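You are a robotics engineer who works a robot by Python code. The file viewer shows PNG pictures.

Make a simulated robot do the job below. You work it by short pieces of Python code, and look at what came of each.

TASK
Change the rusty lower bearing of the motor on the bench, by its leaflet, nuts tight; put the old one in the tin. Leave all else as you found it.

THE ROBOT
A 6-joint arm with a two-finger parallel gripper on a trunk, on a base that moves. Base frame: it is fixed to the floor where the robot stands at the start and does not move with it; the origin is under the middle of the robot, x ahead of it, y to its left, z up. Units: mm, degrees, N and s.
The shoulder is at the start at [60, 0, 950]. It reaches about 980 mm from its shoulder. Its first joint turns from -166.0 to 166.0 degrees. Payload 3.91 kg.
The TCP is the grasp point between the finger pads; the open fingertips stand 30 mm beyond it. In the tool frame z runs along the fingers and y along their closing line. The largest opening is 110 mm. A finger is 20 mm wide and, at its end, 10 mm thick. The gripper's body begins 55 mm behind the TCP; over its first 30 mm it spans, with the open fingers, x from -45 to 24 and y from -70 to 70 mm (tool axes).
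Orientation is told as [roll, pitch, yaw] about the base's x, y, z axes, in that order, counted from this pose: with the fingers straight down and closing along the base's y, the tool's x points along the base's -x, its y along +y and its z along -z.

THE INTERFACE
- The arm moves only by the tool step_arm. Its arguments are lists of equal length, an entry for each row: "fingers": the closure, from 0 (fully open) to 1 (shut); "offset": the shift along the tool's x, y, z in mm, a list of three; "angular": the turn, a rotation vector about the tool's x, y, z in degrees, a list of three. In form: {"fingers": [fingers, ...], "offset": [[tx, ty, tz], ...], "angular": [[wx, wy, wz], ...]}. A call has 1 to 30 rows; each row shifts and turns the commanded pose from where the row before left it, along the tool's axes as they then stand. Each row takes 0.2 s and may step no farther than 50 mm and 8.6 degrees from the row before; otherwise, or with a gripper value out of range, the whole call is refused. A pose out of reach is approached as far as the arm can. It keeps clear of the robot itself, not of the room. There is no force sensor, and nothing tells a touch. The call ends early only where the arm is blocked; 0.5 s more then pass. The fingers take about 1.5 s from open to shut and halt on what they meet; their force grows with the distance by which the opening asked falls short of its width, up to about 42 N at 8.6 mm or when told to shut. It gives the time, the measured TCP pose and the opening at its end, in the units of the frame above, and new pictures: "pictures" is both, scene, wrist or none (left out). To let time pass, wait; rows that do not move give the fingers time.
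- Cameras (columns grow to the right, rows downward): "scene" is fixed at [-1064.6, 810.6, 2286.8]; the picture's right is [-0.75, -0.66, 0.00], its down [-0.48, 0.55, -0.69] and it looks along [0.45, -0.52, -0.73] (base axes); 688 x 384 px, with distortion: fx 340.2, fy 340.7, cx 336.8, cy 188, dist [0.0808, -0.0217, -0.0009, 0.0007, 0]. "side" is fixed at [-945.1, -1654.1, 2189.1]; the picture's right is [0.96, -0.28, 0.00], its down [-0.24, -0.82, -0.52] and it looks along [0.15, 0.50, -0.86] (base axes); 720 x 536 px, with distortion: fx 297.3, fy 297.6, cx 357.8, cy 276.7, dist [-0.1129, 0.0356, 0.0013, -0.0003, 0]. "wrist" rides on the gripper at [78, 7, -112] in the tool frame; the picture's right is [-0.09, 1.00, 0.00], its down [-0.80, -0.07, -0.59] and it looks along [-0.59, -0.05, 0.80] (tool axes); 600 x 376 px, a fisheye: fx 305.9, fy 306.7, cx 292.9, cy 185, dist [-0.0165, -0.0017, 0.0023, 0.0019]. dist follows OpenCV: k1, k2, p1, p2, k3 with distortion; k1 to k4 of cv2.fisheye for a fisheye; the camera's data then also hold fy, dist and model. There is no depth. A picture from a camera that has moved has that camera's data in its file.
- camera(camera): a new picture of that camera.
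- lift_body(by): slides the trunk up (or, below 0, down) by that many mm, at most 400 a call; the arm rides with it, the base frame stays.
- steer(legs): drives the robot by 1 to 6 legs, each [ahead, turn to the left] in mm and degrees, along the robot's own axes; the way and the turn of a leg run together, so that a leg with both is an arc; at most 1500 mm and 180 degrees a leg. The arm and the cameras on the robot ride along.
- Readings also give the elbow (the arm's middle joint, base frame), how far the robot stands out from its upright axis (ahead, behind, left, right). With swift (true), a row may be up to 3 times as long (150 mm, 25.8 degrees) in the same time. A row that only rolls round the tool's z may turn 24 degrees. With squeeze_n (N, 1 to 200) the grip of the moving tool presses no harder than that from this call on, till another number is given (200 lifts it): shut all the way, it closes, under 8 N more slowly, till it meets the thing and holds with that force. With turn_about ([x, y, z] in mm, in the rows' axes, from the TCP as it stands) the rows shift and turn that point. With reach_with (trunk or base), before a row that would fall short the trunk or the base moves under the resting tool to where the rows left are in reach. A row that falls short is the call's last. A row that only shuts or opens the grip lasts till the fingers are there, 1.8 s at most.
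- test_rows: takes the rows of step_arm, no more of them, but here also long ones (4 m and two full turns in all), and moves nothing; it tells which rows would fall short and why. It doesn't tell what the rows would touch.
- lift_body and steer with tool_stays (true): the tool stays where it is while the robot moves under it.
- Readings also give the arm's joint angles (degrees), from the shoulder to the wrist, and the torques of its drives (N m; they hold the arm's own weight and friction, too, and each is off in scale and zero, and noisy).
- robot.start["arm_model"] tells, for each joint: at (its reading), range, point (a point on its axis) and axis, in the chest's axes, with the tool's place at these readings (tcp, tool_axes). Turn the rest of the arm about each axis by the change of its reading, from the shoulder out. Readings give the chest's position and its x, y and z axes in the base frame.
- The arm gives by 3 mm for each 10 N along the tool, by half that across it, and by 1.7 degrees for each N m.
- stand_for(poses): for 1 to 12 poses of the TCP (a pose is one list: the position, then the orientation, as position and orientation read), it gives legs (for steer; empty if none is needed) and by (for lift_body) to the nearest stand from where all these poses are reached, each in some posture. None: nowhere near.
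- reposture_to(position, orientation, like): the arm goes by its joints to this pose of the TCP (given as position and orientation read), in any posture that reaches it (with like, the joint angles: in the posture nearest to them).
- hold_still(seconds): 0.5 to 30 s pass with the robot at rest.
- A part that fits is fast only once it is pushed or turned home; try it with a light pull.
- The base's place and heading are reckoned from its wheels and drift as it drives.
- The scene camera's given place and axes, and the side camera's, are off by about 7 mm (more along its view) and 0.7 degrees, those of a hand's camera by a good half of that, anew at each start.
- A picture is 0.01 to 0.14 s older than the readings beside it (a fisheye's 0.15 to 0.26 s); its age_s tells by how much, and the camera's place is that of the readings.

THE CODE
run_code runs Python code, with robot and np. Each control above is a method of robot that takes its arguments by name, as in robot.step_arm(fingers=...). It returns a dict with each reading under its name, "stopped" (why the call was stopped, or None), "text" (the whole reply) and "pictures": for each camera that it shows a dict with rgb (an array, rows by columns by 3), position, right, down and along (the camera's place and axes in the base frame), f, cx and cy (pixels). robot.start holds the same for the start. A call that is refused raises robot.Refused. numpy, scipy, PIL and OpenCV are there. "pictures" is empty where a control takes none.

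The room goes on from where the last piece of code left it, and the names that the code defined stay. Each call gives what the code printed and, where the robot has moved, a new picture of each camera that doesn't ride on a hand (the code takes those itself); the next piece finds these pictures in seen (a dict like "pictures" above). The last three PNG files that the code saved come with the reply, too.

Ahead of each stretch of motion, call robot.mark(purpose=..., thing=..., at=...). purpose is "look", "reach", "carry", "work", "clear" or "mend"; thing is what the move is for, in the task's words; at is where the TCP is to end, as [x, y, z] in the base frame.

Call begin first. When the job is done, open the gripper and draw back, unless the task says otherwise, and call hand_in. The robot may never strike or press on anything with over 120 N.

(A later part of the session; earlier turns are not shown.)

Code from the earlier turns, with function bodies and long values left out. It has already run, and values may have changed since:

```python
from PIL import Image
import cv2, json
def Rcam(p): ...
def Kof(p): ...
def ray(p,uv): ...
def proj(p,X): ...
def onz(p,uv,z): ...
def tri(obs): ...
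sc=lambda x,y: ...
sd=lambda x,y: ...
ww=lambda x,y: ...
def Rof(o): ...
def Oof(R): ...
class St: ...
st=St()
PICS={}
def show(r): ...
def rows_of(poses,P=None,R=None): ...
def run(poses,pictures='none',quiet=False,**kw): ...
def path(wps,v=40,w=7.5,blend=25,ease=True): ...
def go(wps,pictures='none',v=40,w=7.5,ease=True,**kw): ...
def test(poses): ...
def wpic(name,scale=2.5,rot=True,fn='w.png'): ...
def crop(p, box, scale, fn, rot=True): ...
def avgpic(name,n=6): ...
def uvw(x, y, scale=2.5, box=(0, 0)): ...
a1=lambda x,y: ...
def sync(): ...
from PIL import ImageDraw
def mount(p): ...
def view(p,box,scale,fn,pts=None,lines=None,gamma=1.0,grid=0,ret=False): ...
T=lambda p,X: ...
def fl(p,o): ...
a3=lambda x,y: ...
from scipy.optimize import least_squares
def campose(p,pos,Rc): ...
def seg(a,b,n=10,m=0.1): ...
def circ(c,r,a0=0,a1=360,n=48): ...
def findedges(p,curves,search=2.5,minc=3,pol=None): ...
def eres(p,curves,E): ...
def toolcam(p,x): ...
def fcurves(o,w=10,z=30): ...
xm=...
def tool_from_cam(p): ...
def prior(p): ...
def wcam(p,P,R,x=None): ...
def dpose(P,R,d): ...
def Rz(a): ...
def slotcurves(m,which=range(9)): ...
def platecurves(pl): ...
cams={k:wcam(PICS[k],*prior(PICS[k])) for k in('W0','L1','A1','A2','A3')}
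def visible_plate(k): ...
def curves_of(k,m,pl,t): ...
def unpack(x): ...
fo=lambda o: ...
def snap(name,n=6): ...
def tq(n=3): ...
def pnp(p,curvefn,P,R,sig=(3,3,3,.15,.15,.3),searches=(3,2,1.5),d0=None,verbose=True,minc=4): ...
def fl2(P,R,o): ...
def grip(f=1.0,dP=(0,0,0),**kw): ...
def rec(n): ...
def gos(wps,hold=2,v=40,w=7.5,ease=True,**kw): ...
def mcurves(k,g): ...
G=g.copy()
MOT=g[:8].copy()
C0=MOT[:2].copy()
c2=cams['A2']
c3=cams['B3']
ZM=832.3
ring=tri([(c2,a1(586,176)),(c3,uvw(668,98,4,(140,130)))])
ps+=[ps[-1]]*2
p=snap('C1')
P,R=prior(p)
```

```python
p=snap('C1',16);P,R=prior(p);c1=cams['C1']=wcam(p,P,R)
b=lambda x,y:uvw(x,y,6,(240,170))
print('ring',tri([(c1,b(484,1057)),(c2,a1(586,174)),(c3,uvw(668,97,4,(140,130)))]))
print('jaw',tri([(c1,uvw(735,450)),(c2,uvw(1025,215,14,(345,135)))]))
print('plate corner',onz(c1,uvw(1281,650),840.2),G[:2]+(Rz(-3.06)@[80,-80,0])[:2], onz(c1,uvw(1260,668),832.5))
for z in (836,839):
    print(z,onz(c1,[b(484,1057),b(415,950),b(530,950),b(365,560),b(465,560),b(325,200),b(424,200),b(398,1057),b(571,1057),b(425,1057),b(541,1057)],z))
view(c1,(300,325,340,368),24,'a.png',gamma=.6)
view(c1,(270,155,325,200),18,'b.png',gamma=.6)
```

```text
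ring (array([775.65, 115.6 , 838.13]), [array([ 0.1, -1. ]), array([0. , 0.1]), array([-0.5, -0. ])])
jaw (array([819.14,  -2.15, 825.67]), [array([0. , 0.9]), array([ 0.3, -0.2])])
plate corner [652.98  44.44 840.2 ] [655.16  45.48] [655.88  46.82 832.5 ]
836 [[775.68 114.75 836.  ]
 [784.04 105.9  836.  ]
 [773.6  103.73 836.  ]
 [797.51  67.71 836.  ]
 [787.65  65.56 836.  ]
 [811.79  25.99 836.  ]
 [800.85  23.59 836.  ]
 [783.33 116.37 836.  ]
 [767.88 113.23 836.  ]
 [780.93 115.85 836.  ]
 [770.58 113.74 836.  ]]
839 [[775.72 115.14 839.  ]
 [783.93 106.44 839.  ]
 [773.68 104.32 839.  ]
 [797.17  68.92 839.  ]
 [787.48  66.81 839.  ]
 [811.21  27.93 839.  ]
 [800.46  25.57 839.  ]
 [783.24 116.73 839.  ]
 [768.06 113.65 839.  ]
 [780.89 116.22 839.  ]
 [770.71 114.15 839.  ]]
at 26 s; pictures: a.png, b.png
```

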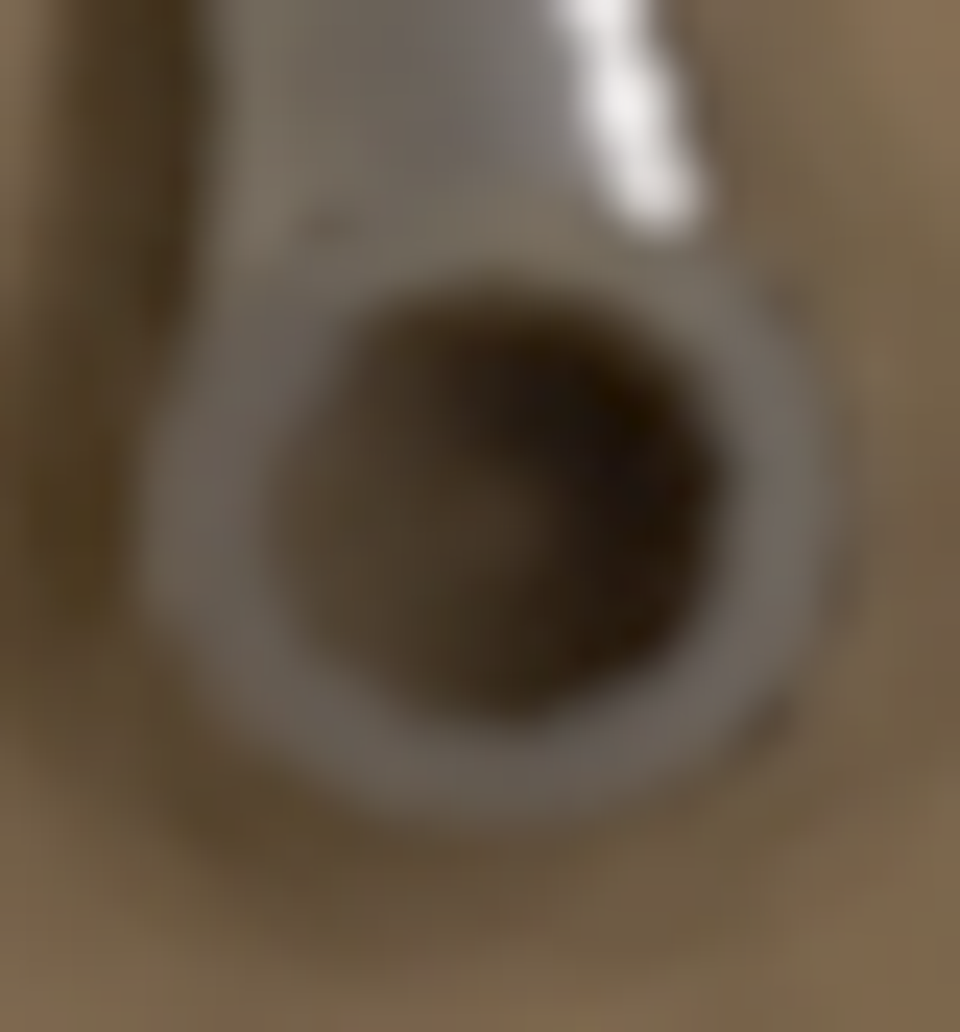

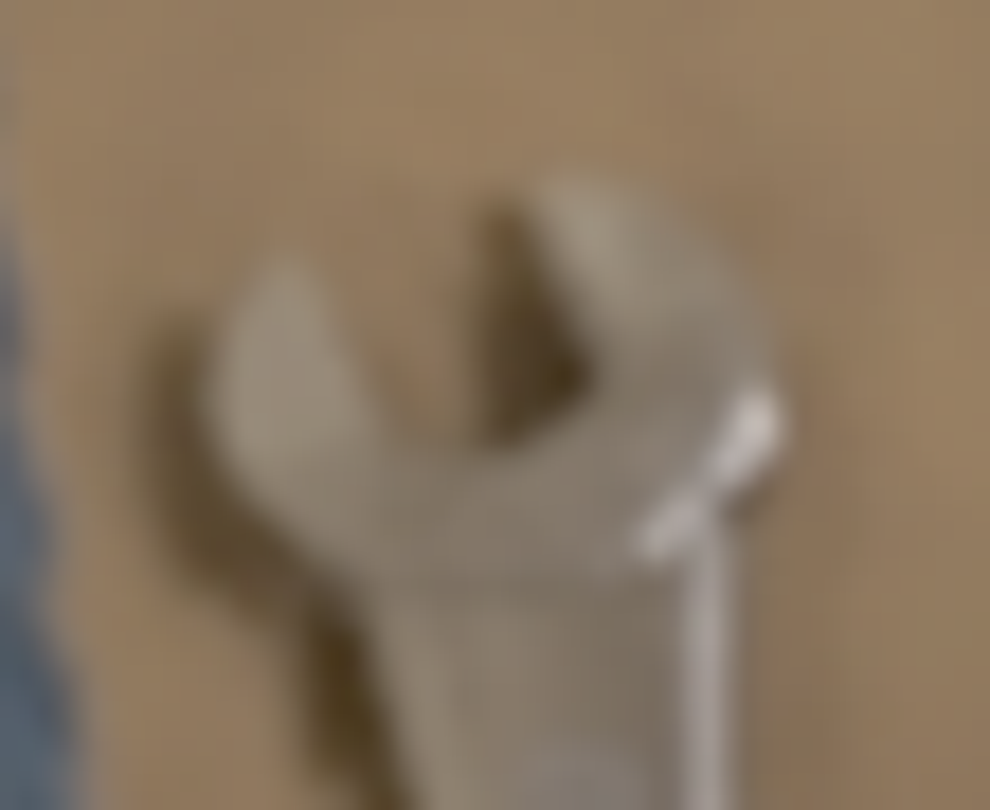

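```python
robot.mark(purpose='reach',thing='spanner',at=[795,58,863])
r=gos([([795.1,57.6,875],[0,0,-71.1],fo(26),16),([795.1,57.6,862.7],None,fo(22),8)],hold=1)
r=grip(1.0)
rec('spanner_home')
p=snap('C2',16);P,R=prior(p);print(P,Oof(R))
view(p,(230,130,400,376),5,'a.png',gamma=.7)
```

```text
t 27.0 pos [793.9, 57.7, 864.4] ori [0.0, 0.1, -70.9] open 22.2 stopped None
  cmd [795.1  57.6 862.7] [  0.    0.  -71.1]  q [-5.4, 38.9, 0.0, 83.9, 0.0, 57.3, 76.3]  tq [0.44, -27.47, -0.19, -8.46, 0.06, -0.08, 0.03] chest [125.8, 0.6, 950.7]
t 27.8 pos [794.2, 57.7, 863.9] ori [0.0, 0.1, -70.9] open 9.4 stopped None
  cmd [795.1  57.6 862.7] [  0.    0.  -71.1]  q [-5.4, 38.9, 0.0, 83.8, 0.0, 57.3, 76.3]  tq [0.23, -27.96, -0.35, -8.36, 0.03, 0.03, 0.03] chest [125.8, 0.6, 950.6]
[794.53  58.19 863.48] [ -0.09   0.11 -70.94]
at 28 s; pictures: scene, side, a.png
```

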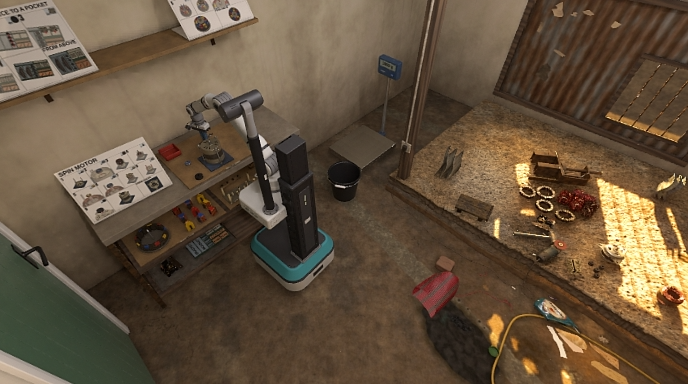

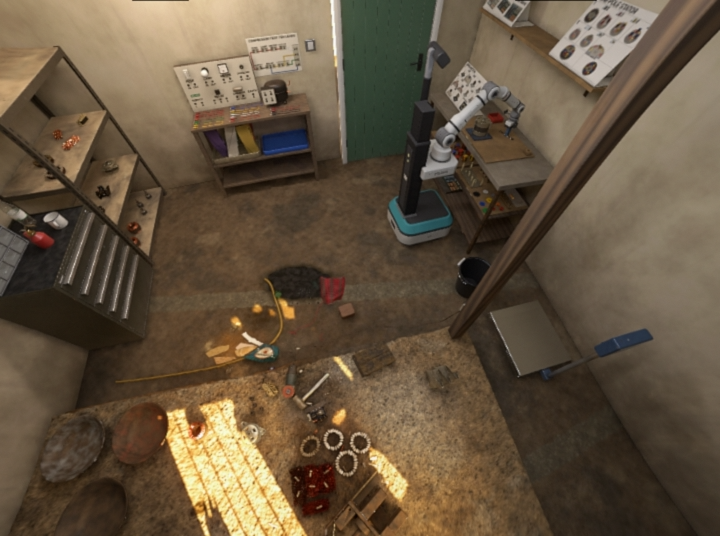

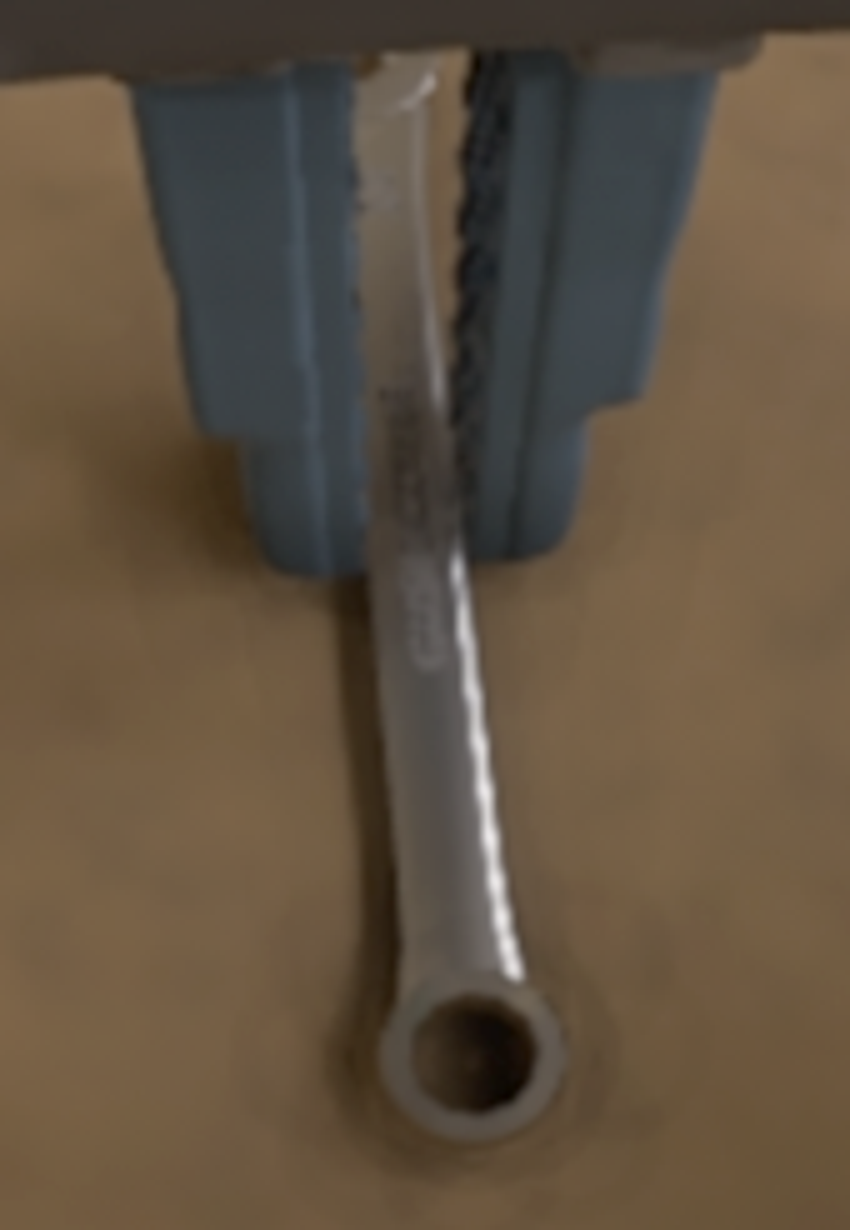

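```python
def fitcirc(cam,c,r,z,a0=0,a1=360,searches=(2.5,1.5,1.2),pol=0,fixr=False,n=72,minc=2):
    x=np.array([c[0],c[1],r],float)
    cf=lambda x:[circ([x[0],x[1],z],r if fixr else x[2],a0,a1,n)]
    for sr in searches:
        E=findedges(cam,cf(x),search=sr,minc=minc,pol=[pol])
        f=least_squares(lambda x:eres(cam,cf(x),E)/.3,x,loss='soft_l1');x=f.x
    return x,np.std(f.fun)*.3,E
def ringfit(p,z=25.5,c=(60,0),verbose=True):
    tc=toolcam(p,xm)
    xi,e,E=fitcirc(tc,c,5.4,z,n=73)
    xo,e2,E2=fitcirc(tc,xi[:2],7.8,z,-130,130)
    Q=onz(tc,E[0][0],z)[:-1]; rr=np.linalg.norm(Q[:,:2]-xi[:2],axis=1); a=np.arctan2(Q[:,1]-xi[1],Q[:,0]-xi[0]); ok=E[0][2][:-1]
    if verbose:
        print('inner',xi,e,'outer',xo,e2)
        for h in(6,12):
            cc=(np.exp(1j*h*a[ok])*(rr[ok]-rr[ok].mean())).mean()*2; print(h,abs(cc),np.degrees(np.angle(cc))/h)
    return xi,xo
tc=toolcam(p,xm); print(onz(tc,uvw(474,1053,5,(230,130)),25.5))
xi,xo=ringfit(p,c=onz(tc,uvw(474,1053,5,(230,130)),25.5)[:2])
view(tc,(302,318,348,364),22,'a.png',gamma=.6)
```

```text
[59.47 -0.02 25.5 ]
inner [59.51  0.04  5.42] 0.14427187321625498 outer [59.45  0.22  7.78] 0.22340652411950274
6 0.023973643991660014 6.068436808975625
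12 0.05996151056190311 -0.41950277542120884
at 28 s; pictures: a.png
```

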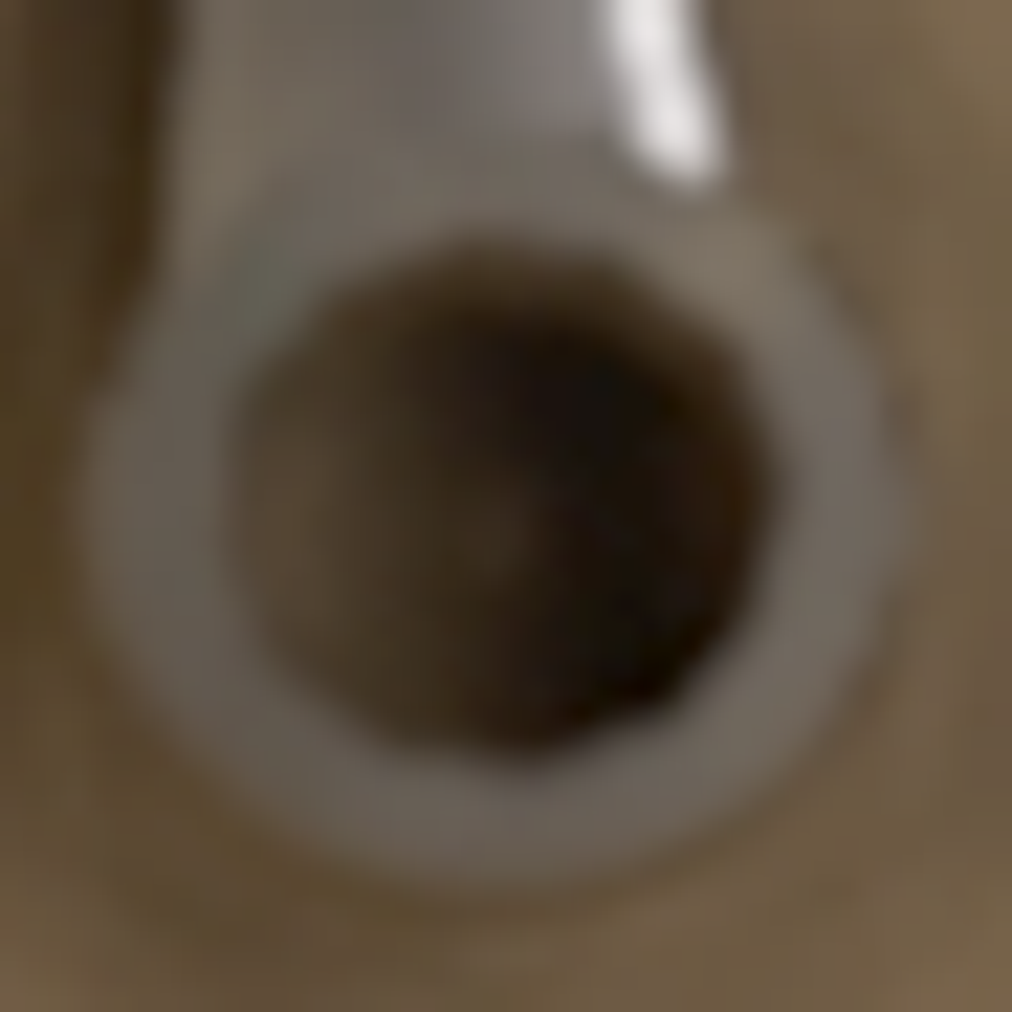

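```python
def ortho(cam,c,z,half=12,res=0.04,gamma=.6,lines=None,axes=None):
    # top-down view: image up = +x, image left = +y
    n=int(2*half/res); u=(np.arange(n)-n/2+.5)*res
    X=np.stack([c[0]-u[:,None]+0*u[None,:],c[1]-u[None,:]+0*u[:,None],np.full((n,n),z)],-1)
    uv=proj(cam,X.reshape(-1,3)).reshape(n,n,2).astype(np.float32)
    a=cv2.remap(cam['rgb'].astype(np.float32),uv[...,0],uv[...,1],cv2.INTER_CUBIC)
    im=Image.fromarray((np.clip(a/255,0,1)**gamma*255).astype(np.uint8)); d=ImageDraw.Draw(im)
    for L in (lines or []):
        L=np.array(L); d.line([((c[1]-q[1])/res+n/2-.5,(c[0]-q[0])/res+n/2-.5) for q in L],fill=(0,255,0))
    return im
def tile(ims,fn,cols=3):
    w,h=max(i.width for i in ims),max(i.height for i in ims); rows=(len(ims)+cols-1)//cols
    o=Image.new('RGB',(w*min(cols,len(ims)),h*rows))
    for i,im in enumerate(ims): o.paste(im,(w*(i%cols),h*(i//cols)))
    o.save(fn)
def hexa(c,z,a,af=10): return circ([c[0],c[1],z],af/np.sqrt(3),a,a+360,7)
for k in('A3','B1'):
    cams[k]=wcam(PICS[k],*pnp(PICS[k],slotcurves(MOT,[4,5,6,7] if k=='B1' else [3,4,5,6,7,8])+[c for i,c in enumerate(slotcurves(MOT,[0,1,2])) if i%4==1],*prior(PICS[k]),sig=(6,6,6,.15,.15,.3),d0=[-1,1,4.5 if k=='A3' else 3.5,0,0,0]))
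NUT={n:C0+65*np.array([np.cos(np.radians(a)),np.sin(np.radians(a))]) for n,a in(('F',176.6),('L',56.6),('R',-63.4))}
print(NUT)
ims=[ortho(cams[k],NUT[n],960.2,res=.055,lines=[circ([*NUT[n],0],.3)]) for k,n in[('B1','F'),('B2','F'),('B3','F'),('A3','F'),('A3','L'),('A3','R'),('A2','F'),('A2','L'),('A2','R')]]
tile(ims,'a.png')
```

```text
pnp [ 581.71  122.58 1040.01] [-0.15  0.04 -0.05] d [ 0.13  2.75  4.68  0.03  0.01 -0.17] rms 0.12179035303113565 141
pnp [580.88 128.28 990.98] [-0.03 -0.08  0.02] d [ 0.16  0.96  4.    0.04  0.03 -0.12] rms 0.12369920203116135 97
{'F': array([514.66, 133.49]), 'L': array([615.33, 183.9 ]), 'R': array([608.65,  71.51])}
at 28 s; pictures: a.png
```

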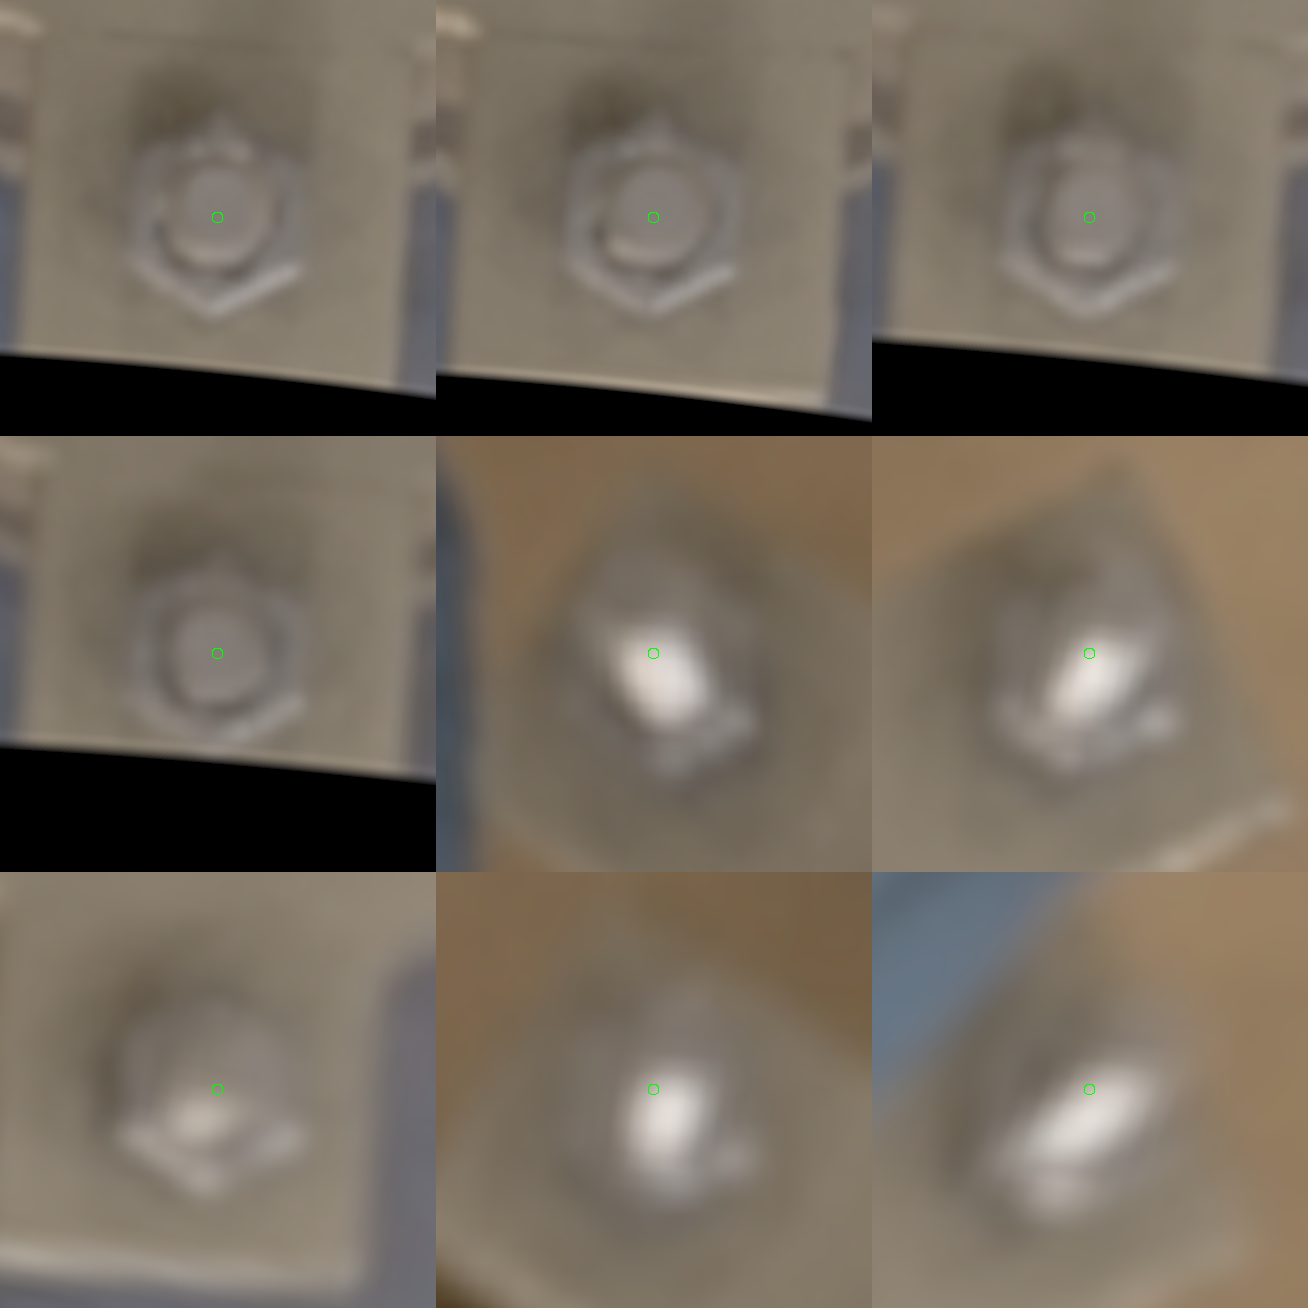

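```python
RING=np.array([59.5,0.05])
def tcp_for(nutxy,psi,z,ring=None):
    ring=RING if ring is None else ring
    R=Rof([0,0,psi]); v=R@[ring[0],ring[1],0]; return np.array([nutxy[0]-v[0],nutxy[1]-v[1],z])
Pt=tcp_for(NUT['R'],-123.4,1000)+[20,0,0];print(Pt)
robot.mark(purpose='carry',thing='spanner',at=[float(v) for v in Pt])
r=gos([([795,57.6,885],None,1,15),([770,45,990],[0,0,-85],1),([680,25,1015],[0,0,-110],1),(Pt+[15,0,5],[0,0,-123.4],1),(Pt,None,1,12)])
p=snap('D1',12);P,R=prior(p);print(P,Oof(R))
ringfit(p)
view(wcam(p,P,R),(0,130,600,376),2.5,'a.png',gamma=.7,lines=slotcurves(MOT)+[hexa(NUT['R'],960.2,-3.4)])
view(wcam(p,P,R),(280,270,460,376),7,'b.png',gamma=.7)
```

```text
[ 595.85   21.87 1000.  ]
t 30.7 pos [594.7, 22.1, 1001.0] ori [0.2, -0.1, -123.1] open 9.4 stopped None
  cmd [ 595.85   21.87 1000.  ] [   0.     0.  -123.4]  q [-3.1, 4.0, 0.0, 114.0, -0.2, 61.9, 126.3]  tq [0.03, -13.6, -0.15, -9.07, 0.02, 0.11, 0.04] chest [125.8, 0.7, 950.6]
[ 595.64   22.25 1000.54] [   0.15   -0.08 -123.11]
inner [60.15  0.59  4.87] 0.28956050894626634 outer [60.17  0.01  8.08] 0.38466845449386133
6 0.04322760726779487 -11.878558607668666
12 0.0078304379452893 -1.1682458278568482
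at 31 s; pictures: scene, side, a.png, b.png
```

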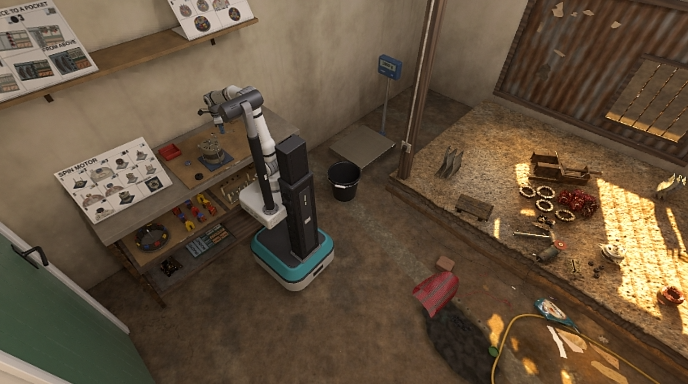

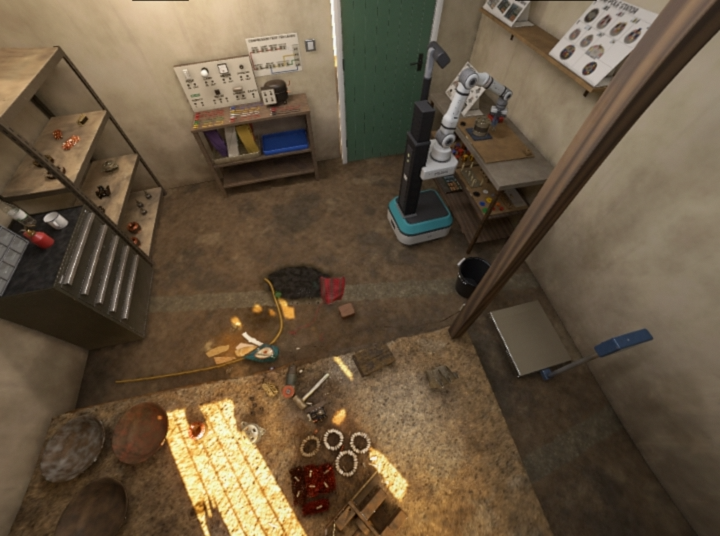

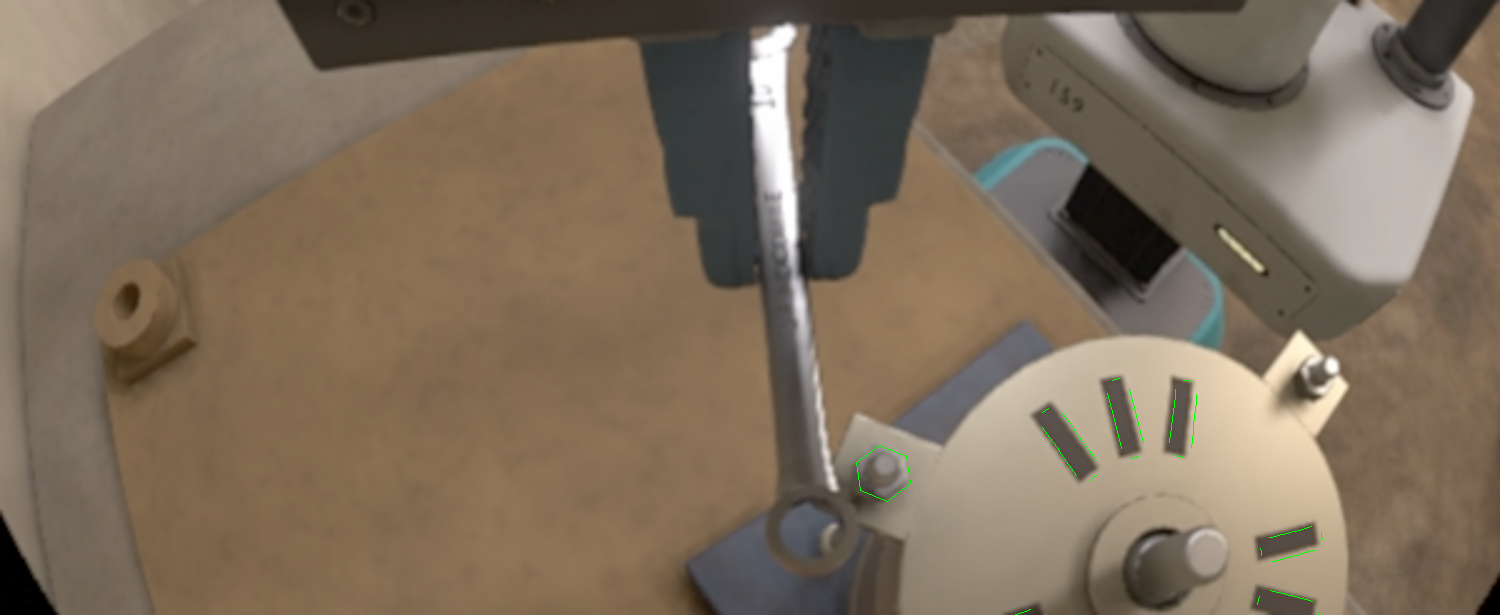

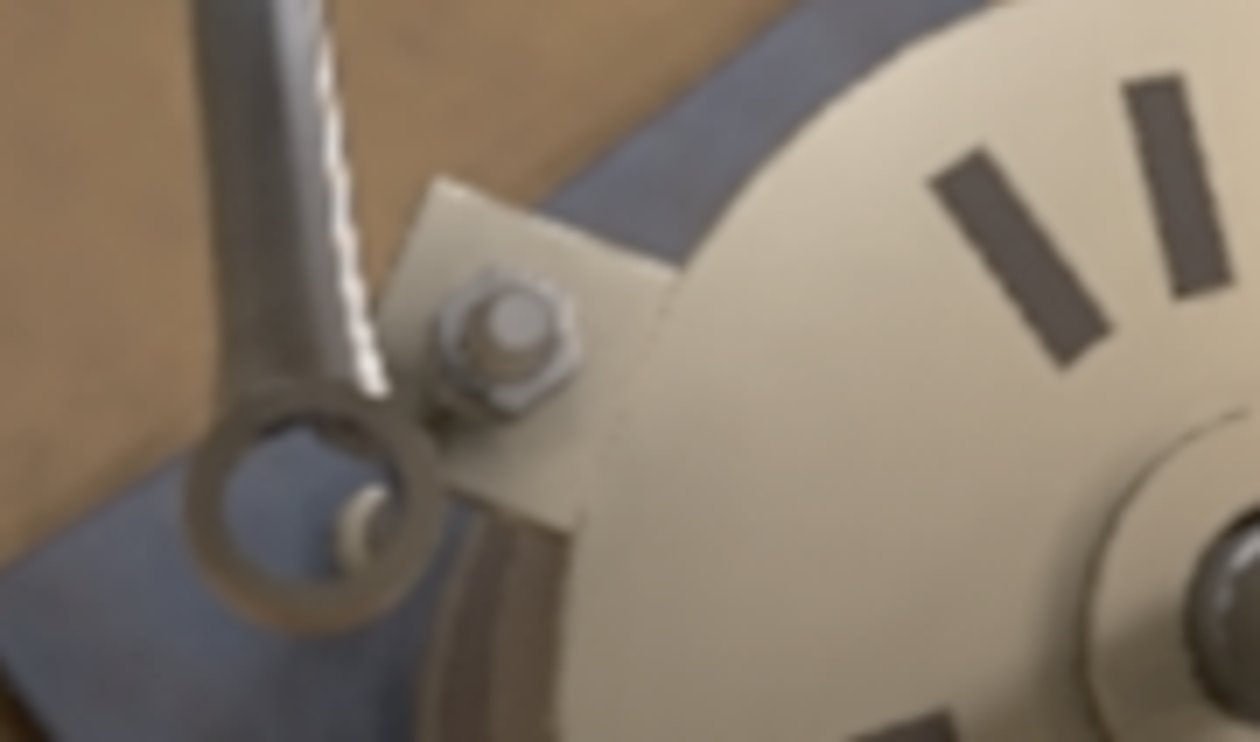

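```python
p=PICS['D1'];P,R=prior(p)
Cd=slotcurves(MOT,[3,4,6,7,8])
Pd,Rd=pnp(p,Cd+[circ([*C0,954.7],55.4,195,275,30)],P,R,sig=(3,3,3,.15,.15,.3))
d1=cams['D1']=wcam(p,Pd,Rd)
bb=lambda x,y:uvw(x,y,7,(280,270))
for z in(960,963,966): print(z,onz(d1,bb(519,316),z),onz(d1,bb(508,341),z))
view(d1,(500,255,550,310),14,'a.png',gamma=.8,lines=[hexa(NUT['F'],960.2,-3.4),circ([*NUT['F'],966],3),circ([*NUT['F'],955.2],3)])
view(d1,(430,320,510,376),12,'b.png',gamma=.8,lines=[circ([*C0,981],5),circ([*C0,959],15)])
tile([ortho(d1,NUT['R'],960.2,res=.04,gamma=.8,lines=[hexa(NUT['R'],0,-3.4)]),ortho(d1,NUT['R'],966,res=.04,gamma=.8,lines=[circ([*NUT['R'],0],2.5)]),ortho(toolcam(p,xm),RING,25.5,res=.04,lines=[circ([*RING,0],5.42),circ([*RING,0],7.8)])],'c.png',2)
```

```text
pnp [ 595.39   23.36 1001.58] [   0.22    0.05 -123.32] d [-0.25  1.11  1.04  0.07 -0.13 -0.21] rms 0.1495295507900709 108
960 [606.73  71.03 960.  ] [608.54  71.91 960.  ]
963 [607.5   71.29 963.  ] [609.28  72.15 963.  ]
966 [608.27  71.55 966.  ] [610.01  72.39 966.  ]
at 31 s; pictures: a.png, b.png, c.png
```

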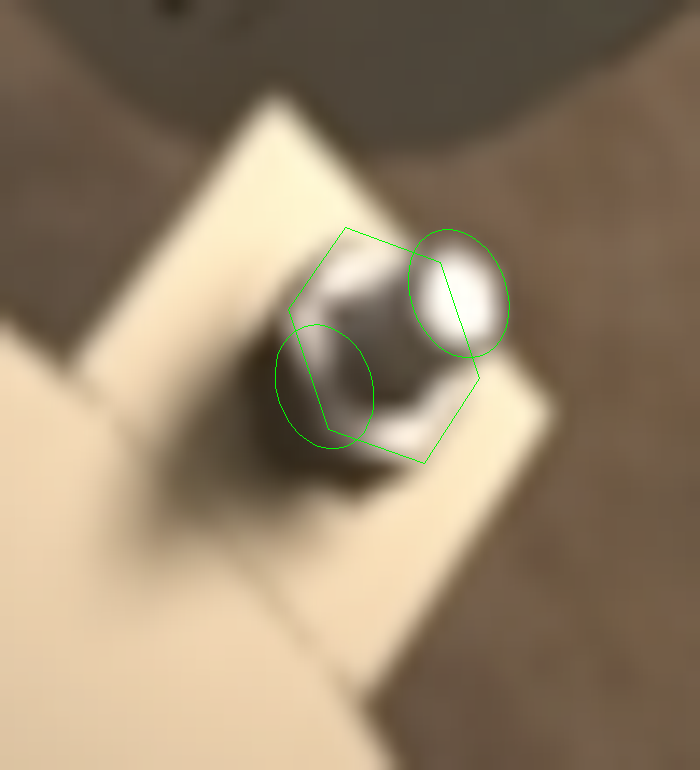

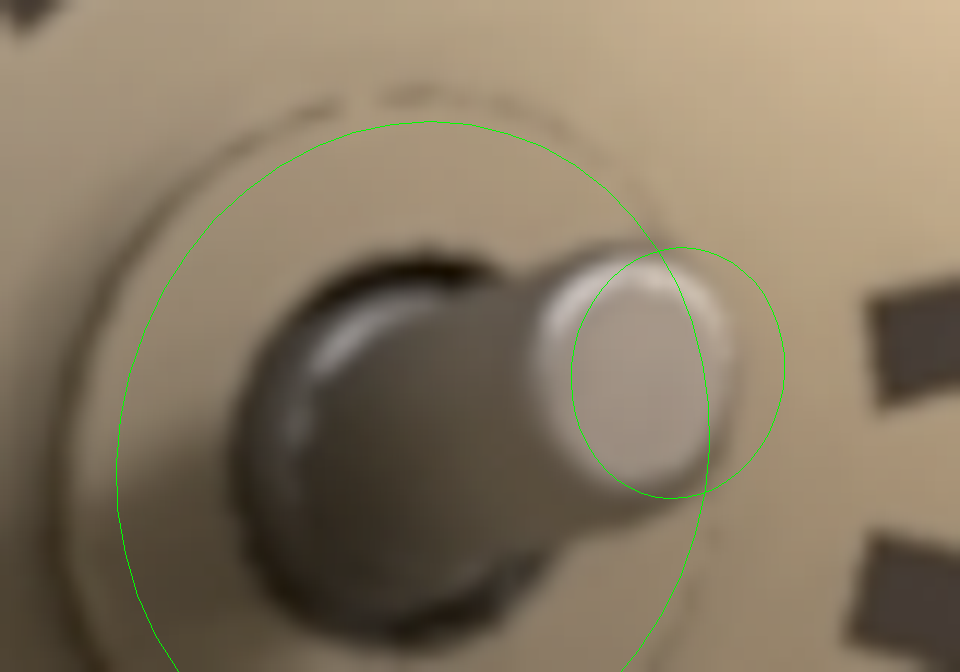

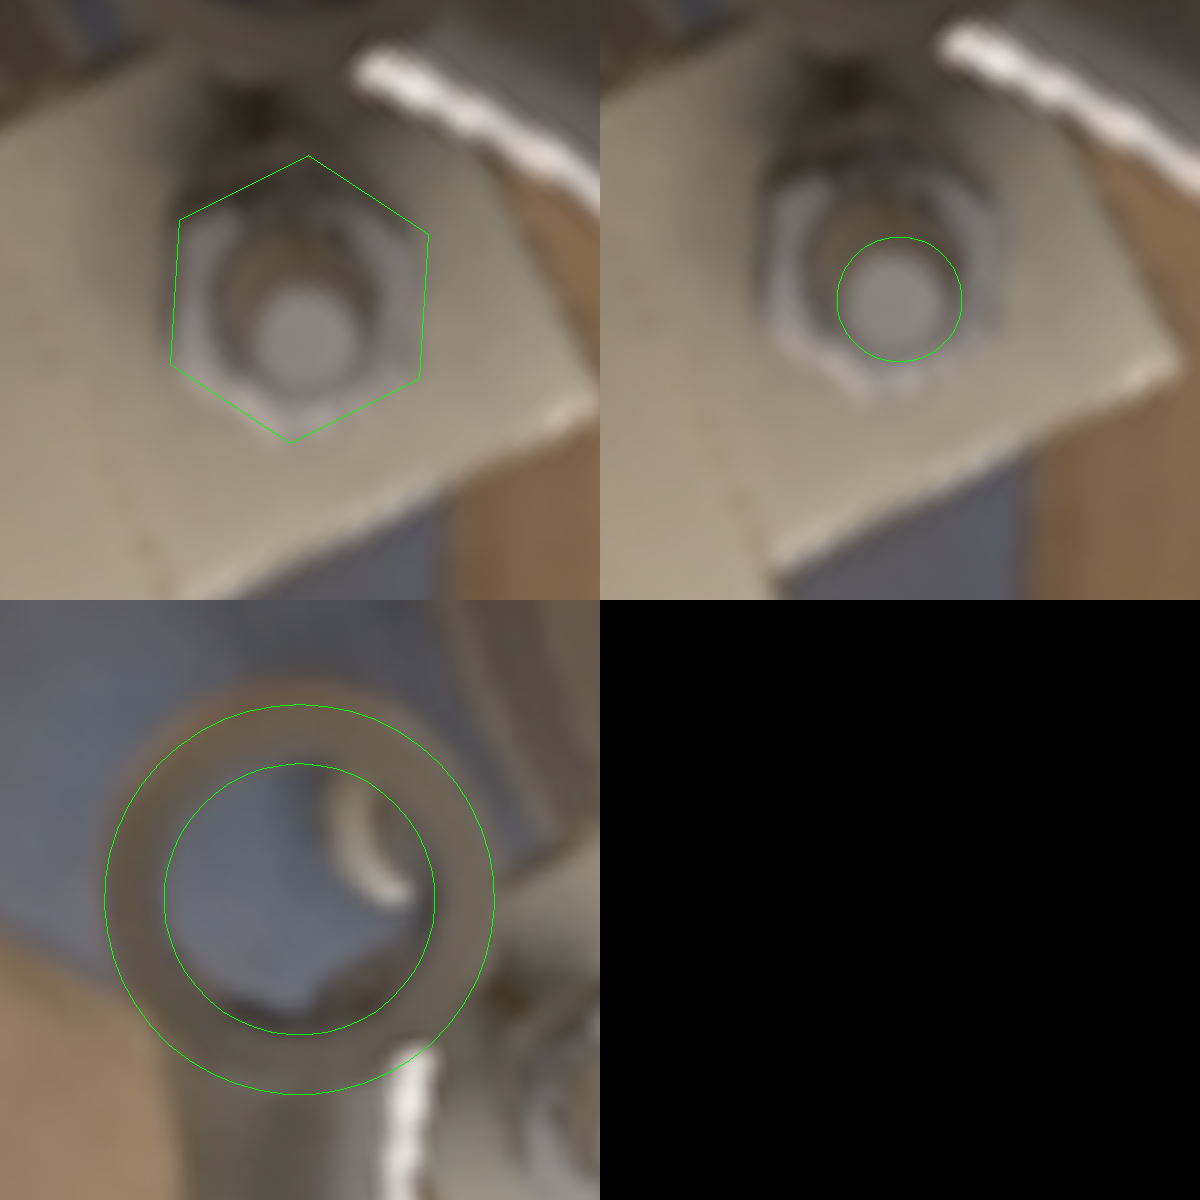

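```python
def ringw(P,R,z=31.2): return P+R@[RING[0],RING[1],z]
d=np.r_[NUT['R'],962.5]-ringw(Pd,Rd);print(d)
robot.mark(purpose='work',thing='spanner on right nut',at=[float(v) for v in st.P+d])
r=gos([(st.P+[d[0],d[1],0],None,1,10),(st.P+d,None,1,4)])
def coverloc(name,slots,rim=None,n=8,d0=None,sig=(3,3,3,.15,.15,.3)):
    p=snap(name,n);P,R=prior(p)
    C=slotcurves(MOT,slots)+([circ([*C0,954.7],55.4,a,b,30) for a,b in rim] if rim else [])
    Pd,Rd=pnp(p,C,P,R,sig=sig,d0=d0); cams[name]=wcam(p,Pd,Rd); p['P']=Pd;p['R']=Rd
    return p,Pd,Rd
p,Pd,Rd=coverloc('D2',[6,7,8],[(195,275)])
print('ring err',ringw(Pd,Rd)-np.r_[NUT['R'],960.2])
view(cams['D2'],(280,250,520,376),5,'a.png',gamma=.8,lines=slotcurves(MOT))
view(cams['D2'],(296,312,356,370),16,'b.png',gamma=.7)
```

```text
[-19.58  -1.5   -7.93]
t 32.4 pos [575.5, 21.5, 993.9] ori [0.2, 0.0, -123.1] open 9.4 stopped None
  cmd [576.28  20.37 992.07] [   0.     0.  -123.4]  q [-3.1, 1.8, 0.0, 117.9, -0.1, 60.2, 126.2]  tq [0.52, -12.65, -0.14, -8.18, 0.19, -0.18, 0.0] chest [125.7, 0.6, 950.7]
pnp [575.97  22.37 993.49] [   0.2    -0.   -123.35] d [ 0.05  0.58  0.    0.01 -0.04 -0.29] rms 0.12953477749253653 96
ring err [0.16 0.47 2.09]
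at 32 s; pictures: scene, side, a.png, b.png
```

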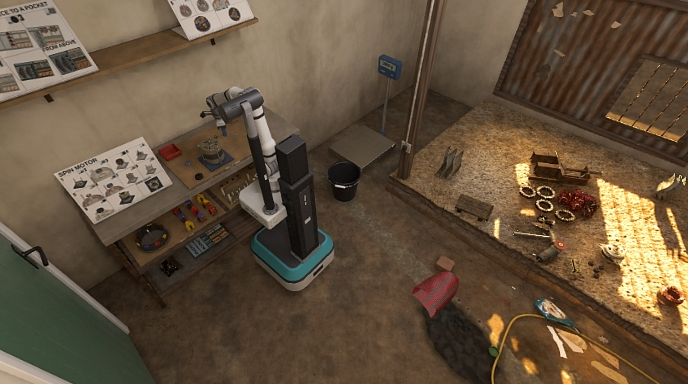

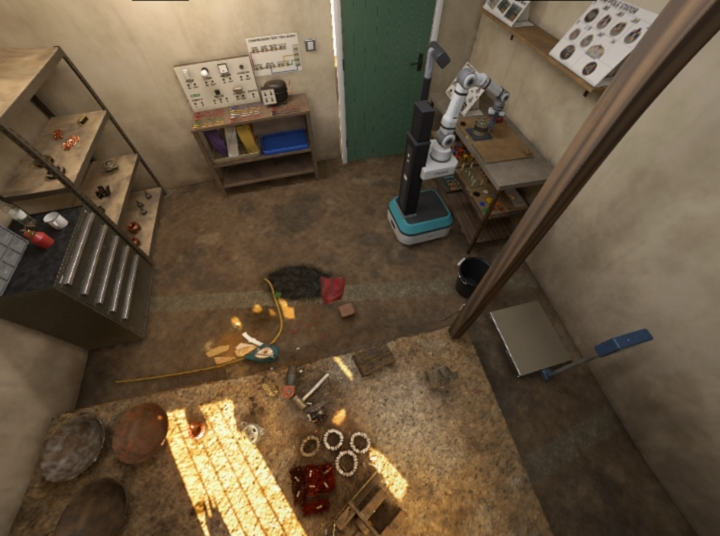

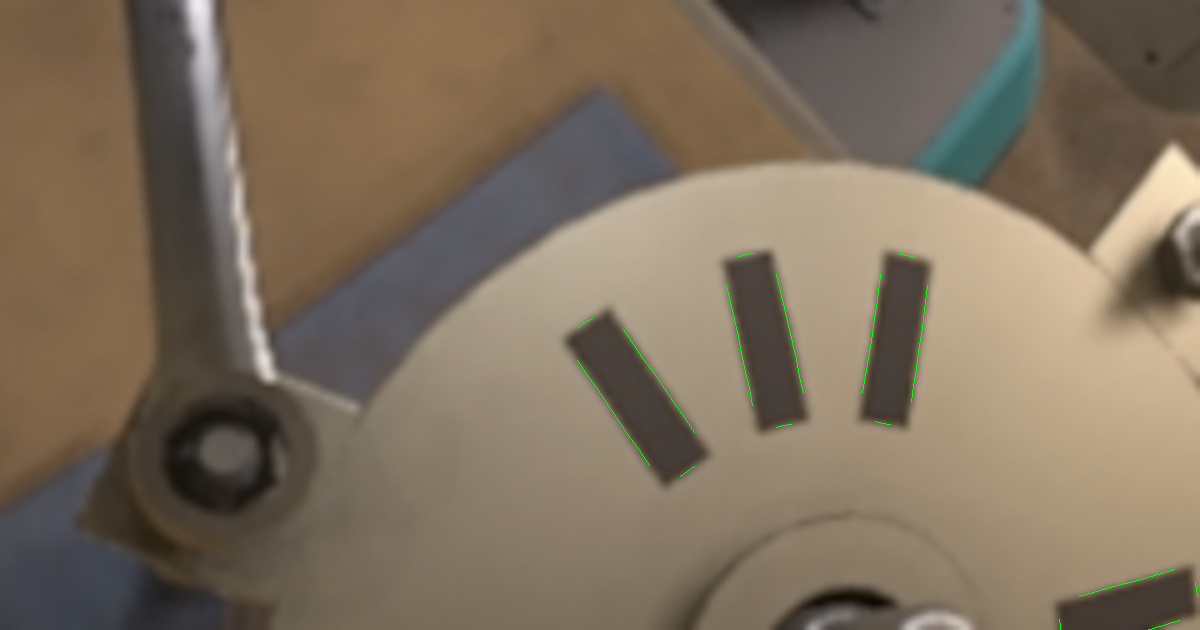

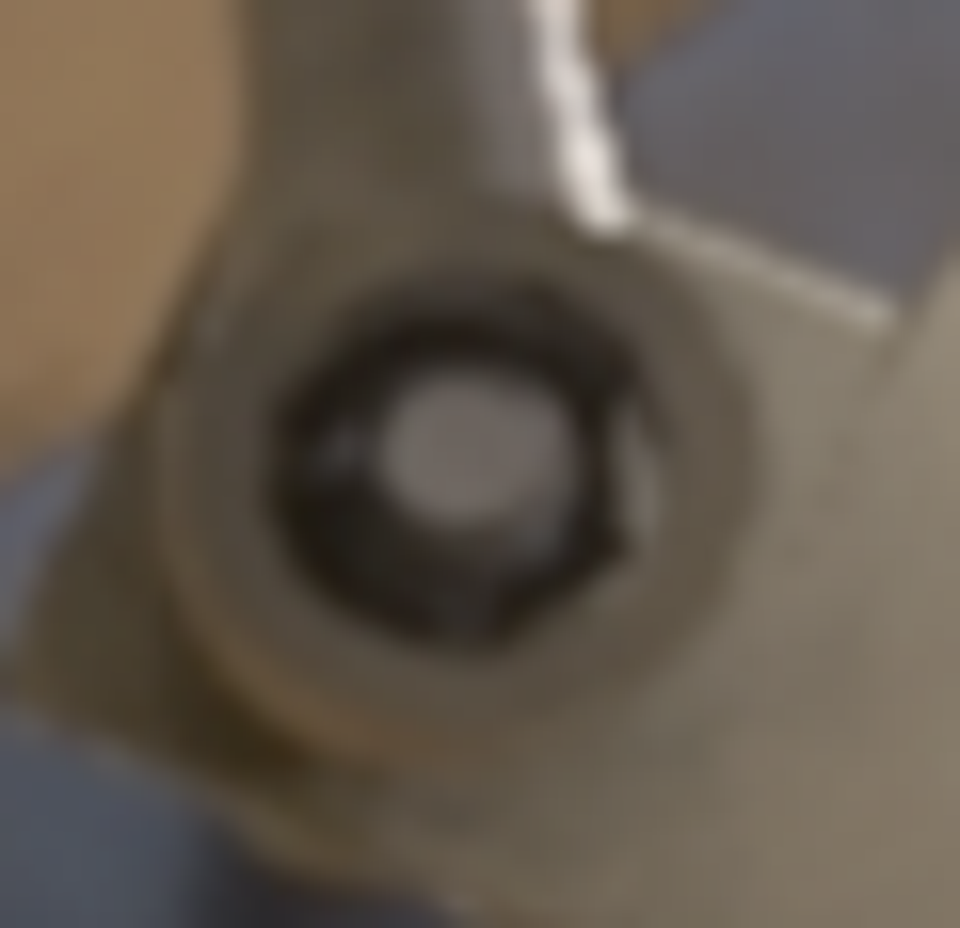

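```python
r=gos([(st.P+[-0.15,-0.45,-1],None,1,2),(st.P+[-0.15,-0.45,-6.3],None,1,2.5)])
p,Pd,Rd=coverloc('D3',[6,7,8],[(195,275)])
print('ring err',ringw(Pd,Rd)-np.r_[NUT['R'],960.2])
def ringview(name,fn='b.png'):
    p=PICS[name]; tc=toolcam(p,xm)
    tile([view(p,(296,312,356,370),11,None,gamma=.7,ret=True),ortho(tc,RING,25.5,res=.04,lines=[circ([*RING,0],5.42),circ([*RING,0],7.8)])],fn,2)
ringview('D3')
```

```text
t 33.7 pos [575.6, 21.2, 988.1] ori [0.2, 0.3, -123.0] open 9.4 stopped None
  cmd [576.13  19.92 985.77] [   0.     0.  -123.4]  q [-2.9, 2.0, 0.0, 118.6, 0.1, 59.1, 125.9]  tq [0.02, -11.24, 0.0, -7.75, -0.02, -0.08, 0.06] chest [125.5, 0.5, 950.7]
pnp [575.51  21.76 988.38] [   0.21    0.34 -123.39] d [-0.22  0.57  0.55  0.   -0.05 -0.34] rms 0.14371077874970328 96
ring err [-0.15 -0.02 -2.67]
at 34 s; pictures: scene, side, b.png
```

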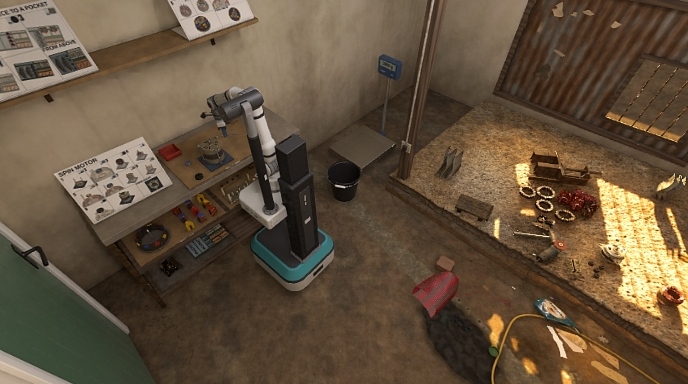

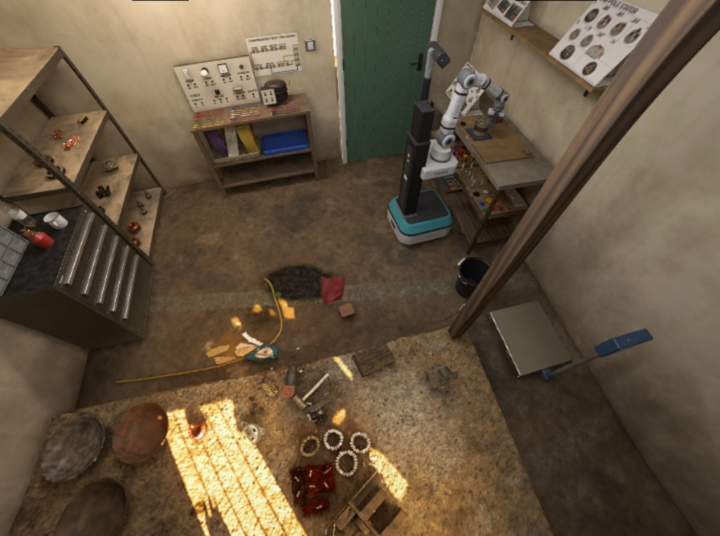

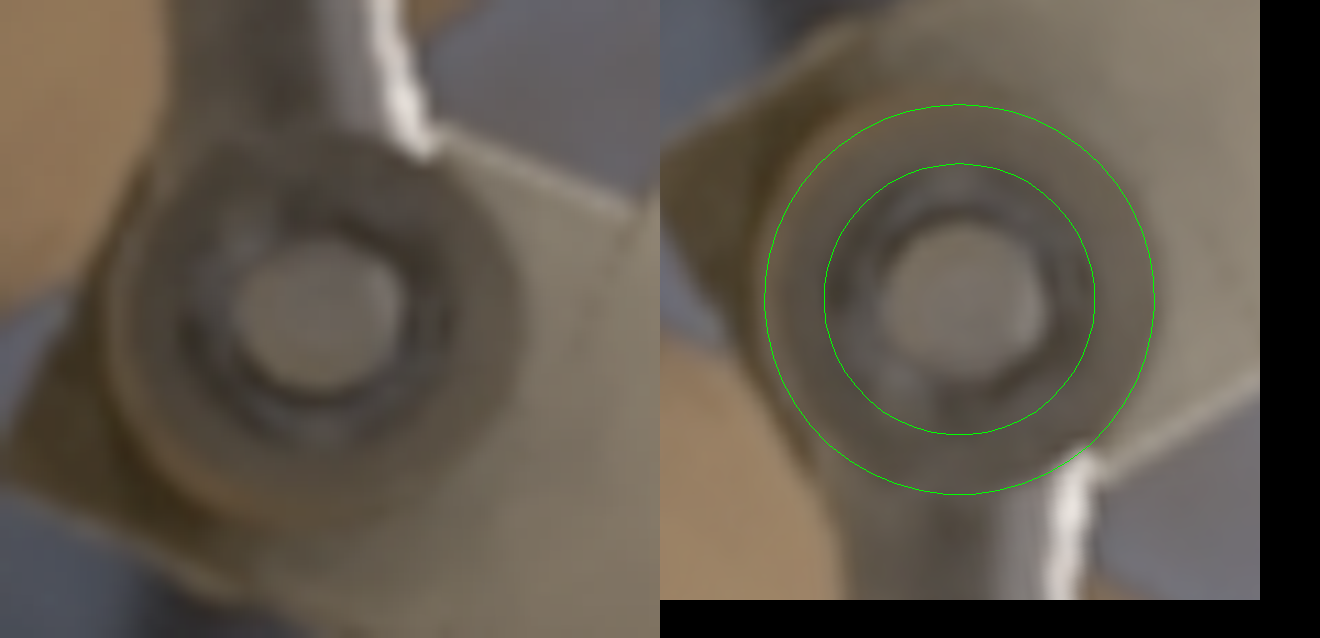

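```python
def arc(dpsi,step=4,dz=0,ring=None,hold=1):
    ring=RING if ring is None else ring
    c=st.P+st.R@[ring[0],ring[1],0]; n=max(1,int(np.ceil(abs(dpsi)/step))); ps=[]
    for k in range(1,n+1):
        Rk=Rz(dpsi*k/n); ps.append((c+Rk@(st.P-c)+[0,0,dz*min(1,k/2)],Rk@st.R,st.f))
    return ps+[ps[-1]]*hold
def defl():
    r=st.last; dP=st.R.T@(np.array(r['position'])-st.P); dy=(r['orientation'][2]-Oof(st.R)[2]+180)%360-180
    print('  deflection tool xyz',dP,'yaw',round(dy,2),'tq7',r['joint torques'][6],'open',r['opening'])
defl()
r=run(arc(15,3,dz=0.6));defl()
p,Pd,Rd=coverloc('D4',[6,7,8],[(200,275)])
print('ring err',ringw(Pd,Rd)-np.r_[NUT['R'],960.2]);ringview('D4')
```

```text
deflection tool xyz [ 0.78 -1.15 -2.33] yaw 0.4 tq7 0.06 open 9.4
t 35.4 pos [589.5, 13.0, 988.2] ori [0.1, -0.1, -108.3] open 9.4 stopped None
  cmd [590.1   13.12 986.37] [   0.     0.  -108.4]  q [-1.9, 3.9, 0.0, 116.2, 0.0, 59.7, 110.2]  tq [0.31, -12.46, -0.02, -7.45, 0.24, 0.12, -0.03] chest [125.6, 0.5, 950.7]
  deflection tool xyz [-0.3  -0.53 -1.83] yaw 0.1 tq7 -0.03 open 9.4
pnp [589.47  15.23 988.69] [   0.12    0.04 -108.54] d [-0.4   1.64  0.97  0.03 -0.03 -0.18] rms 0.12015774934267832 96
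ring err [-0.14  0.11 -2.66]
at 35 s; pictures: scene, side, b.png
```

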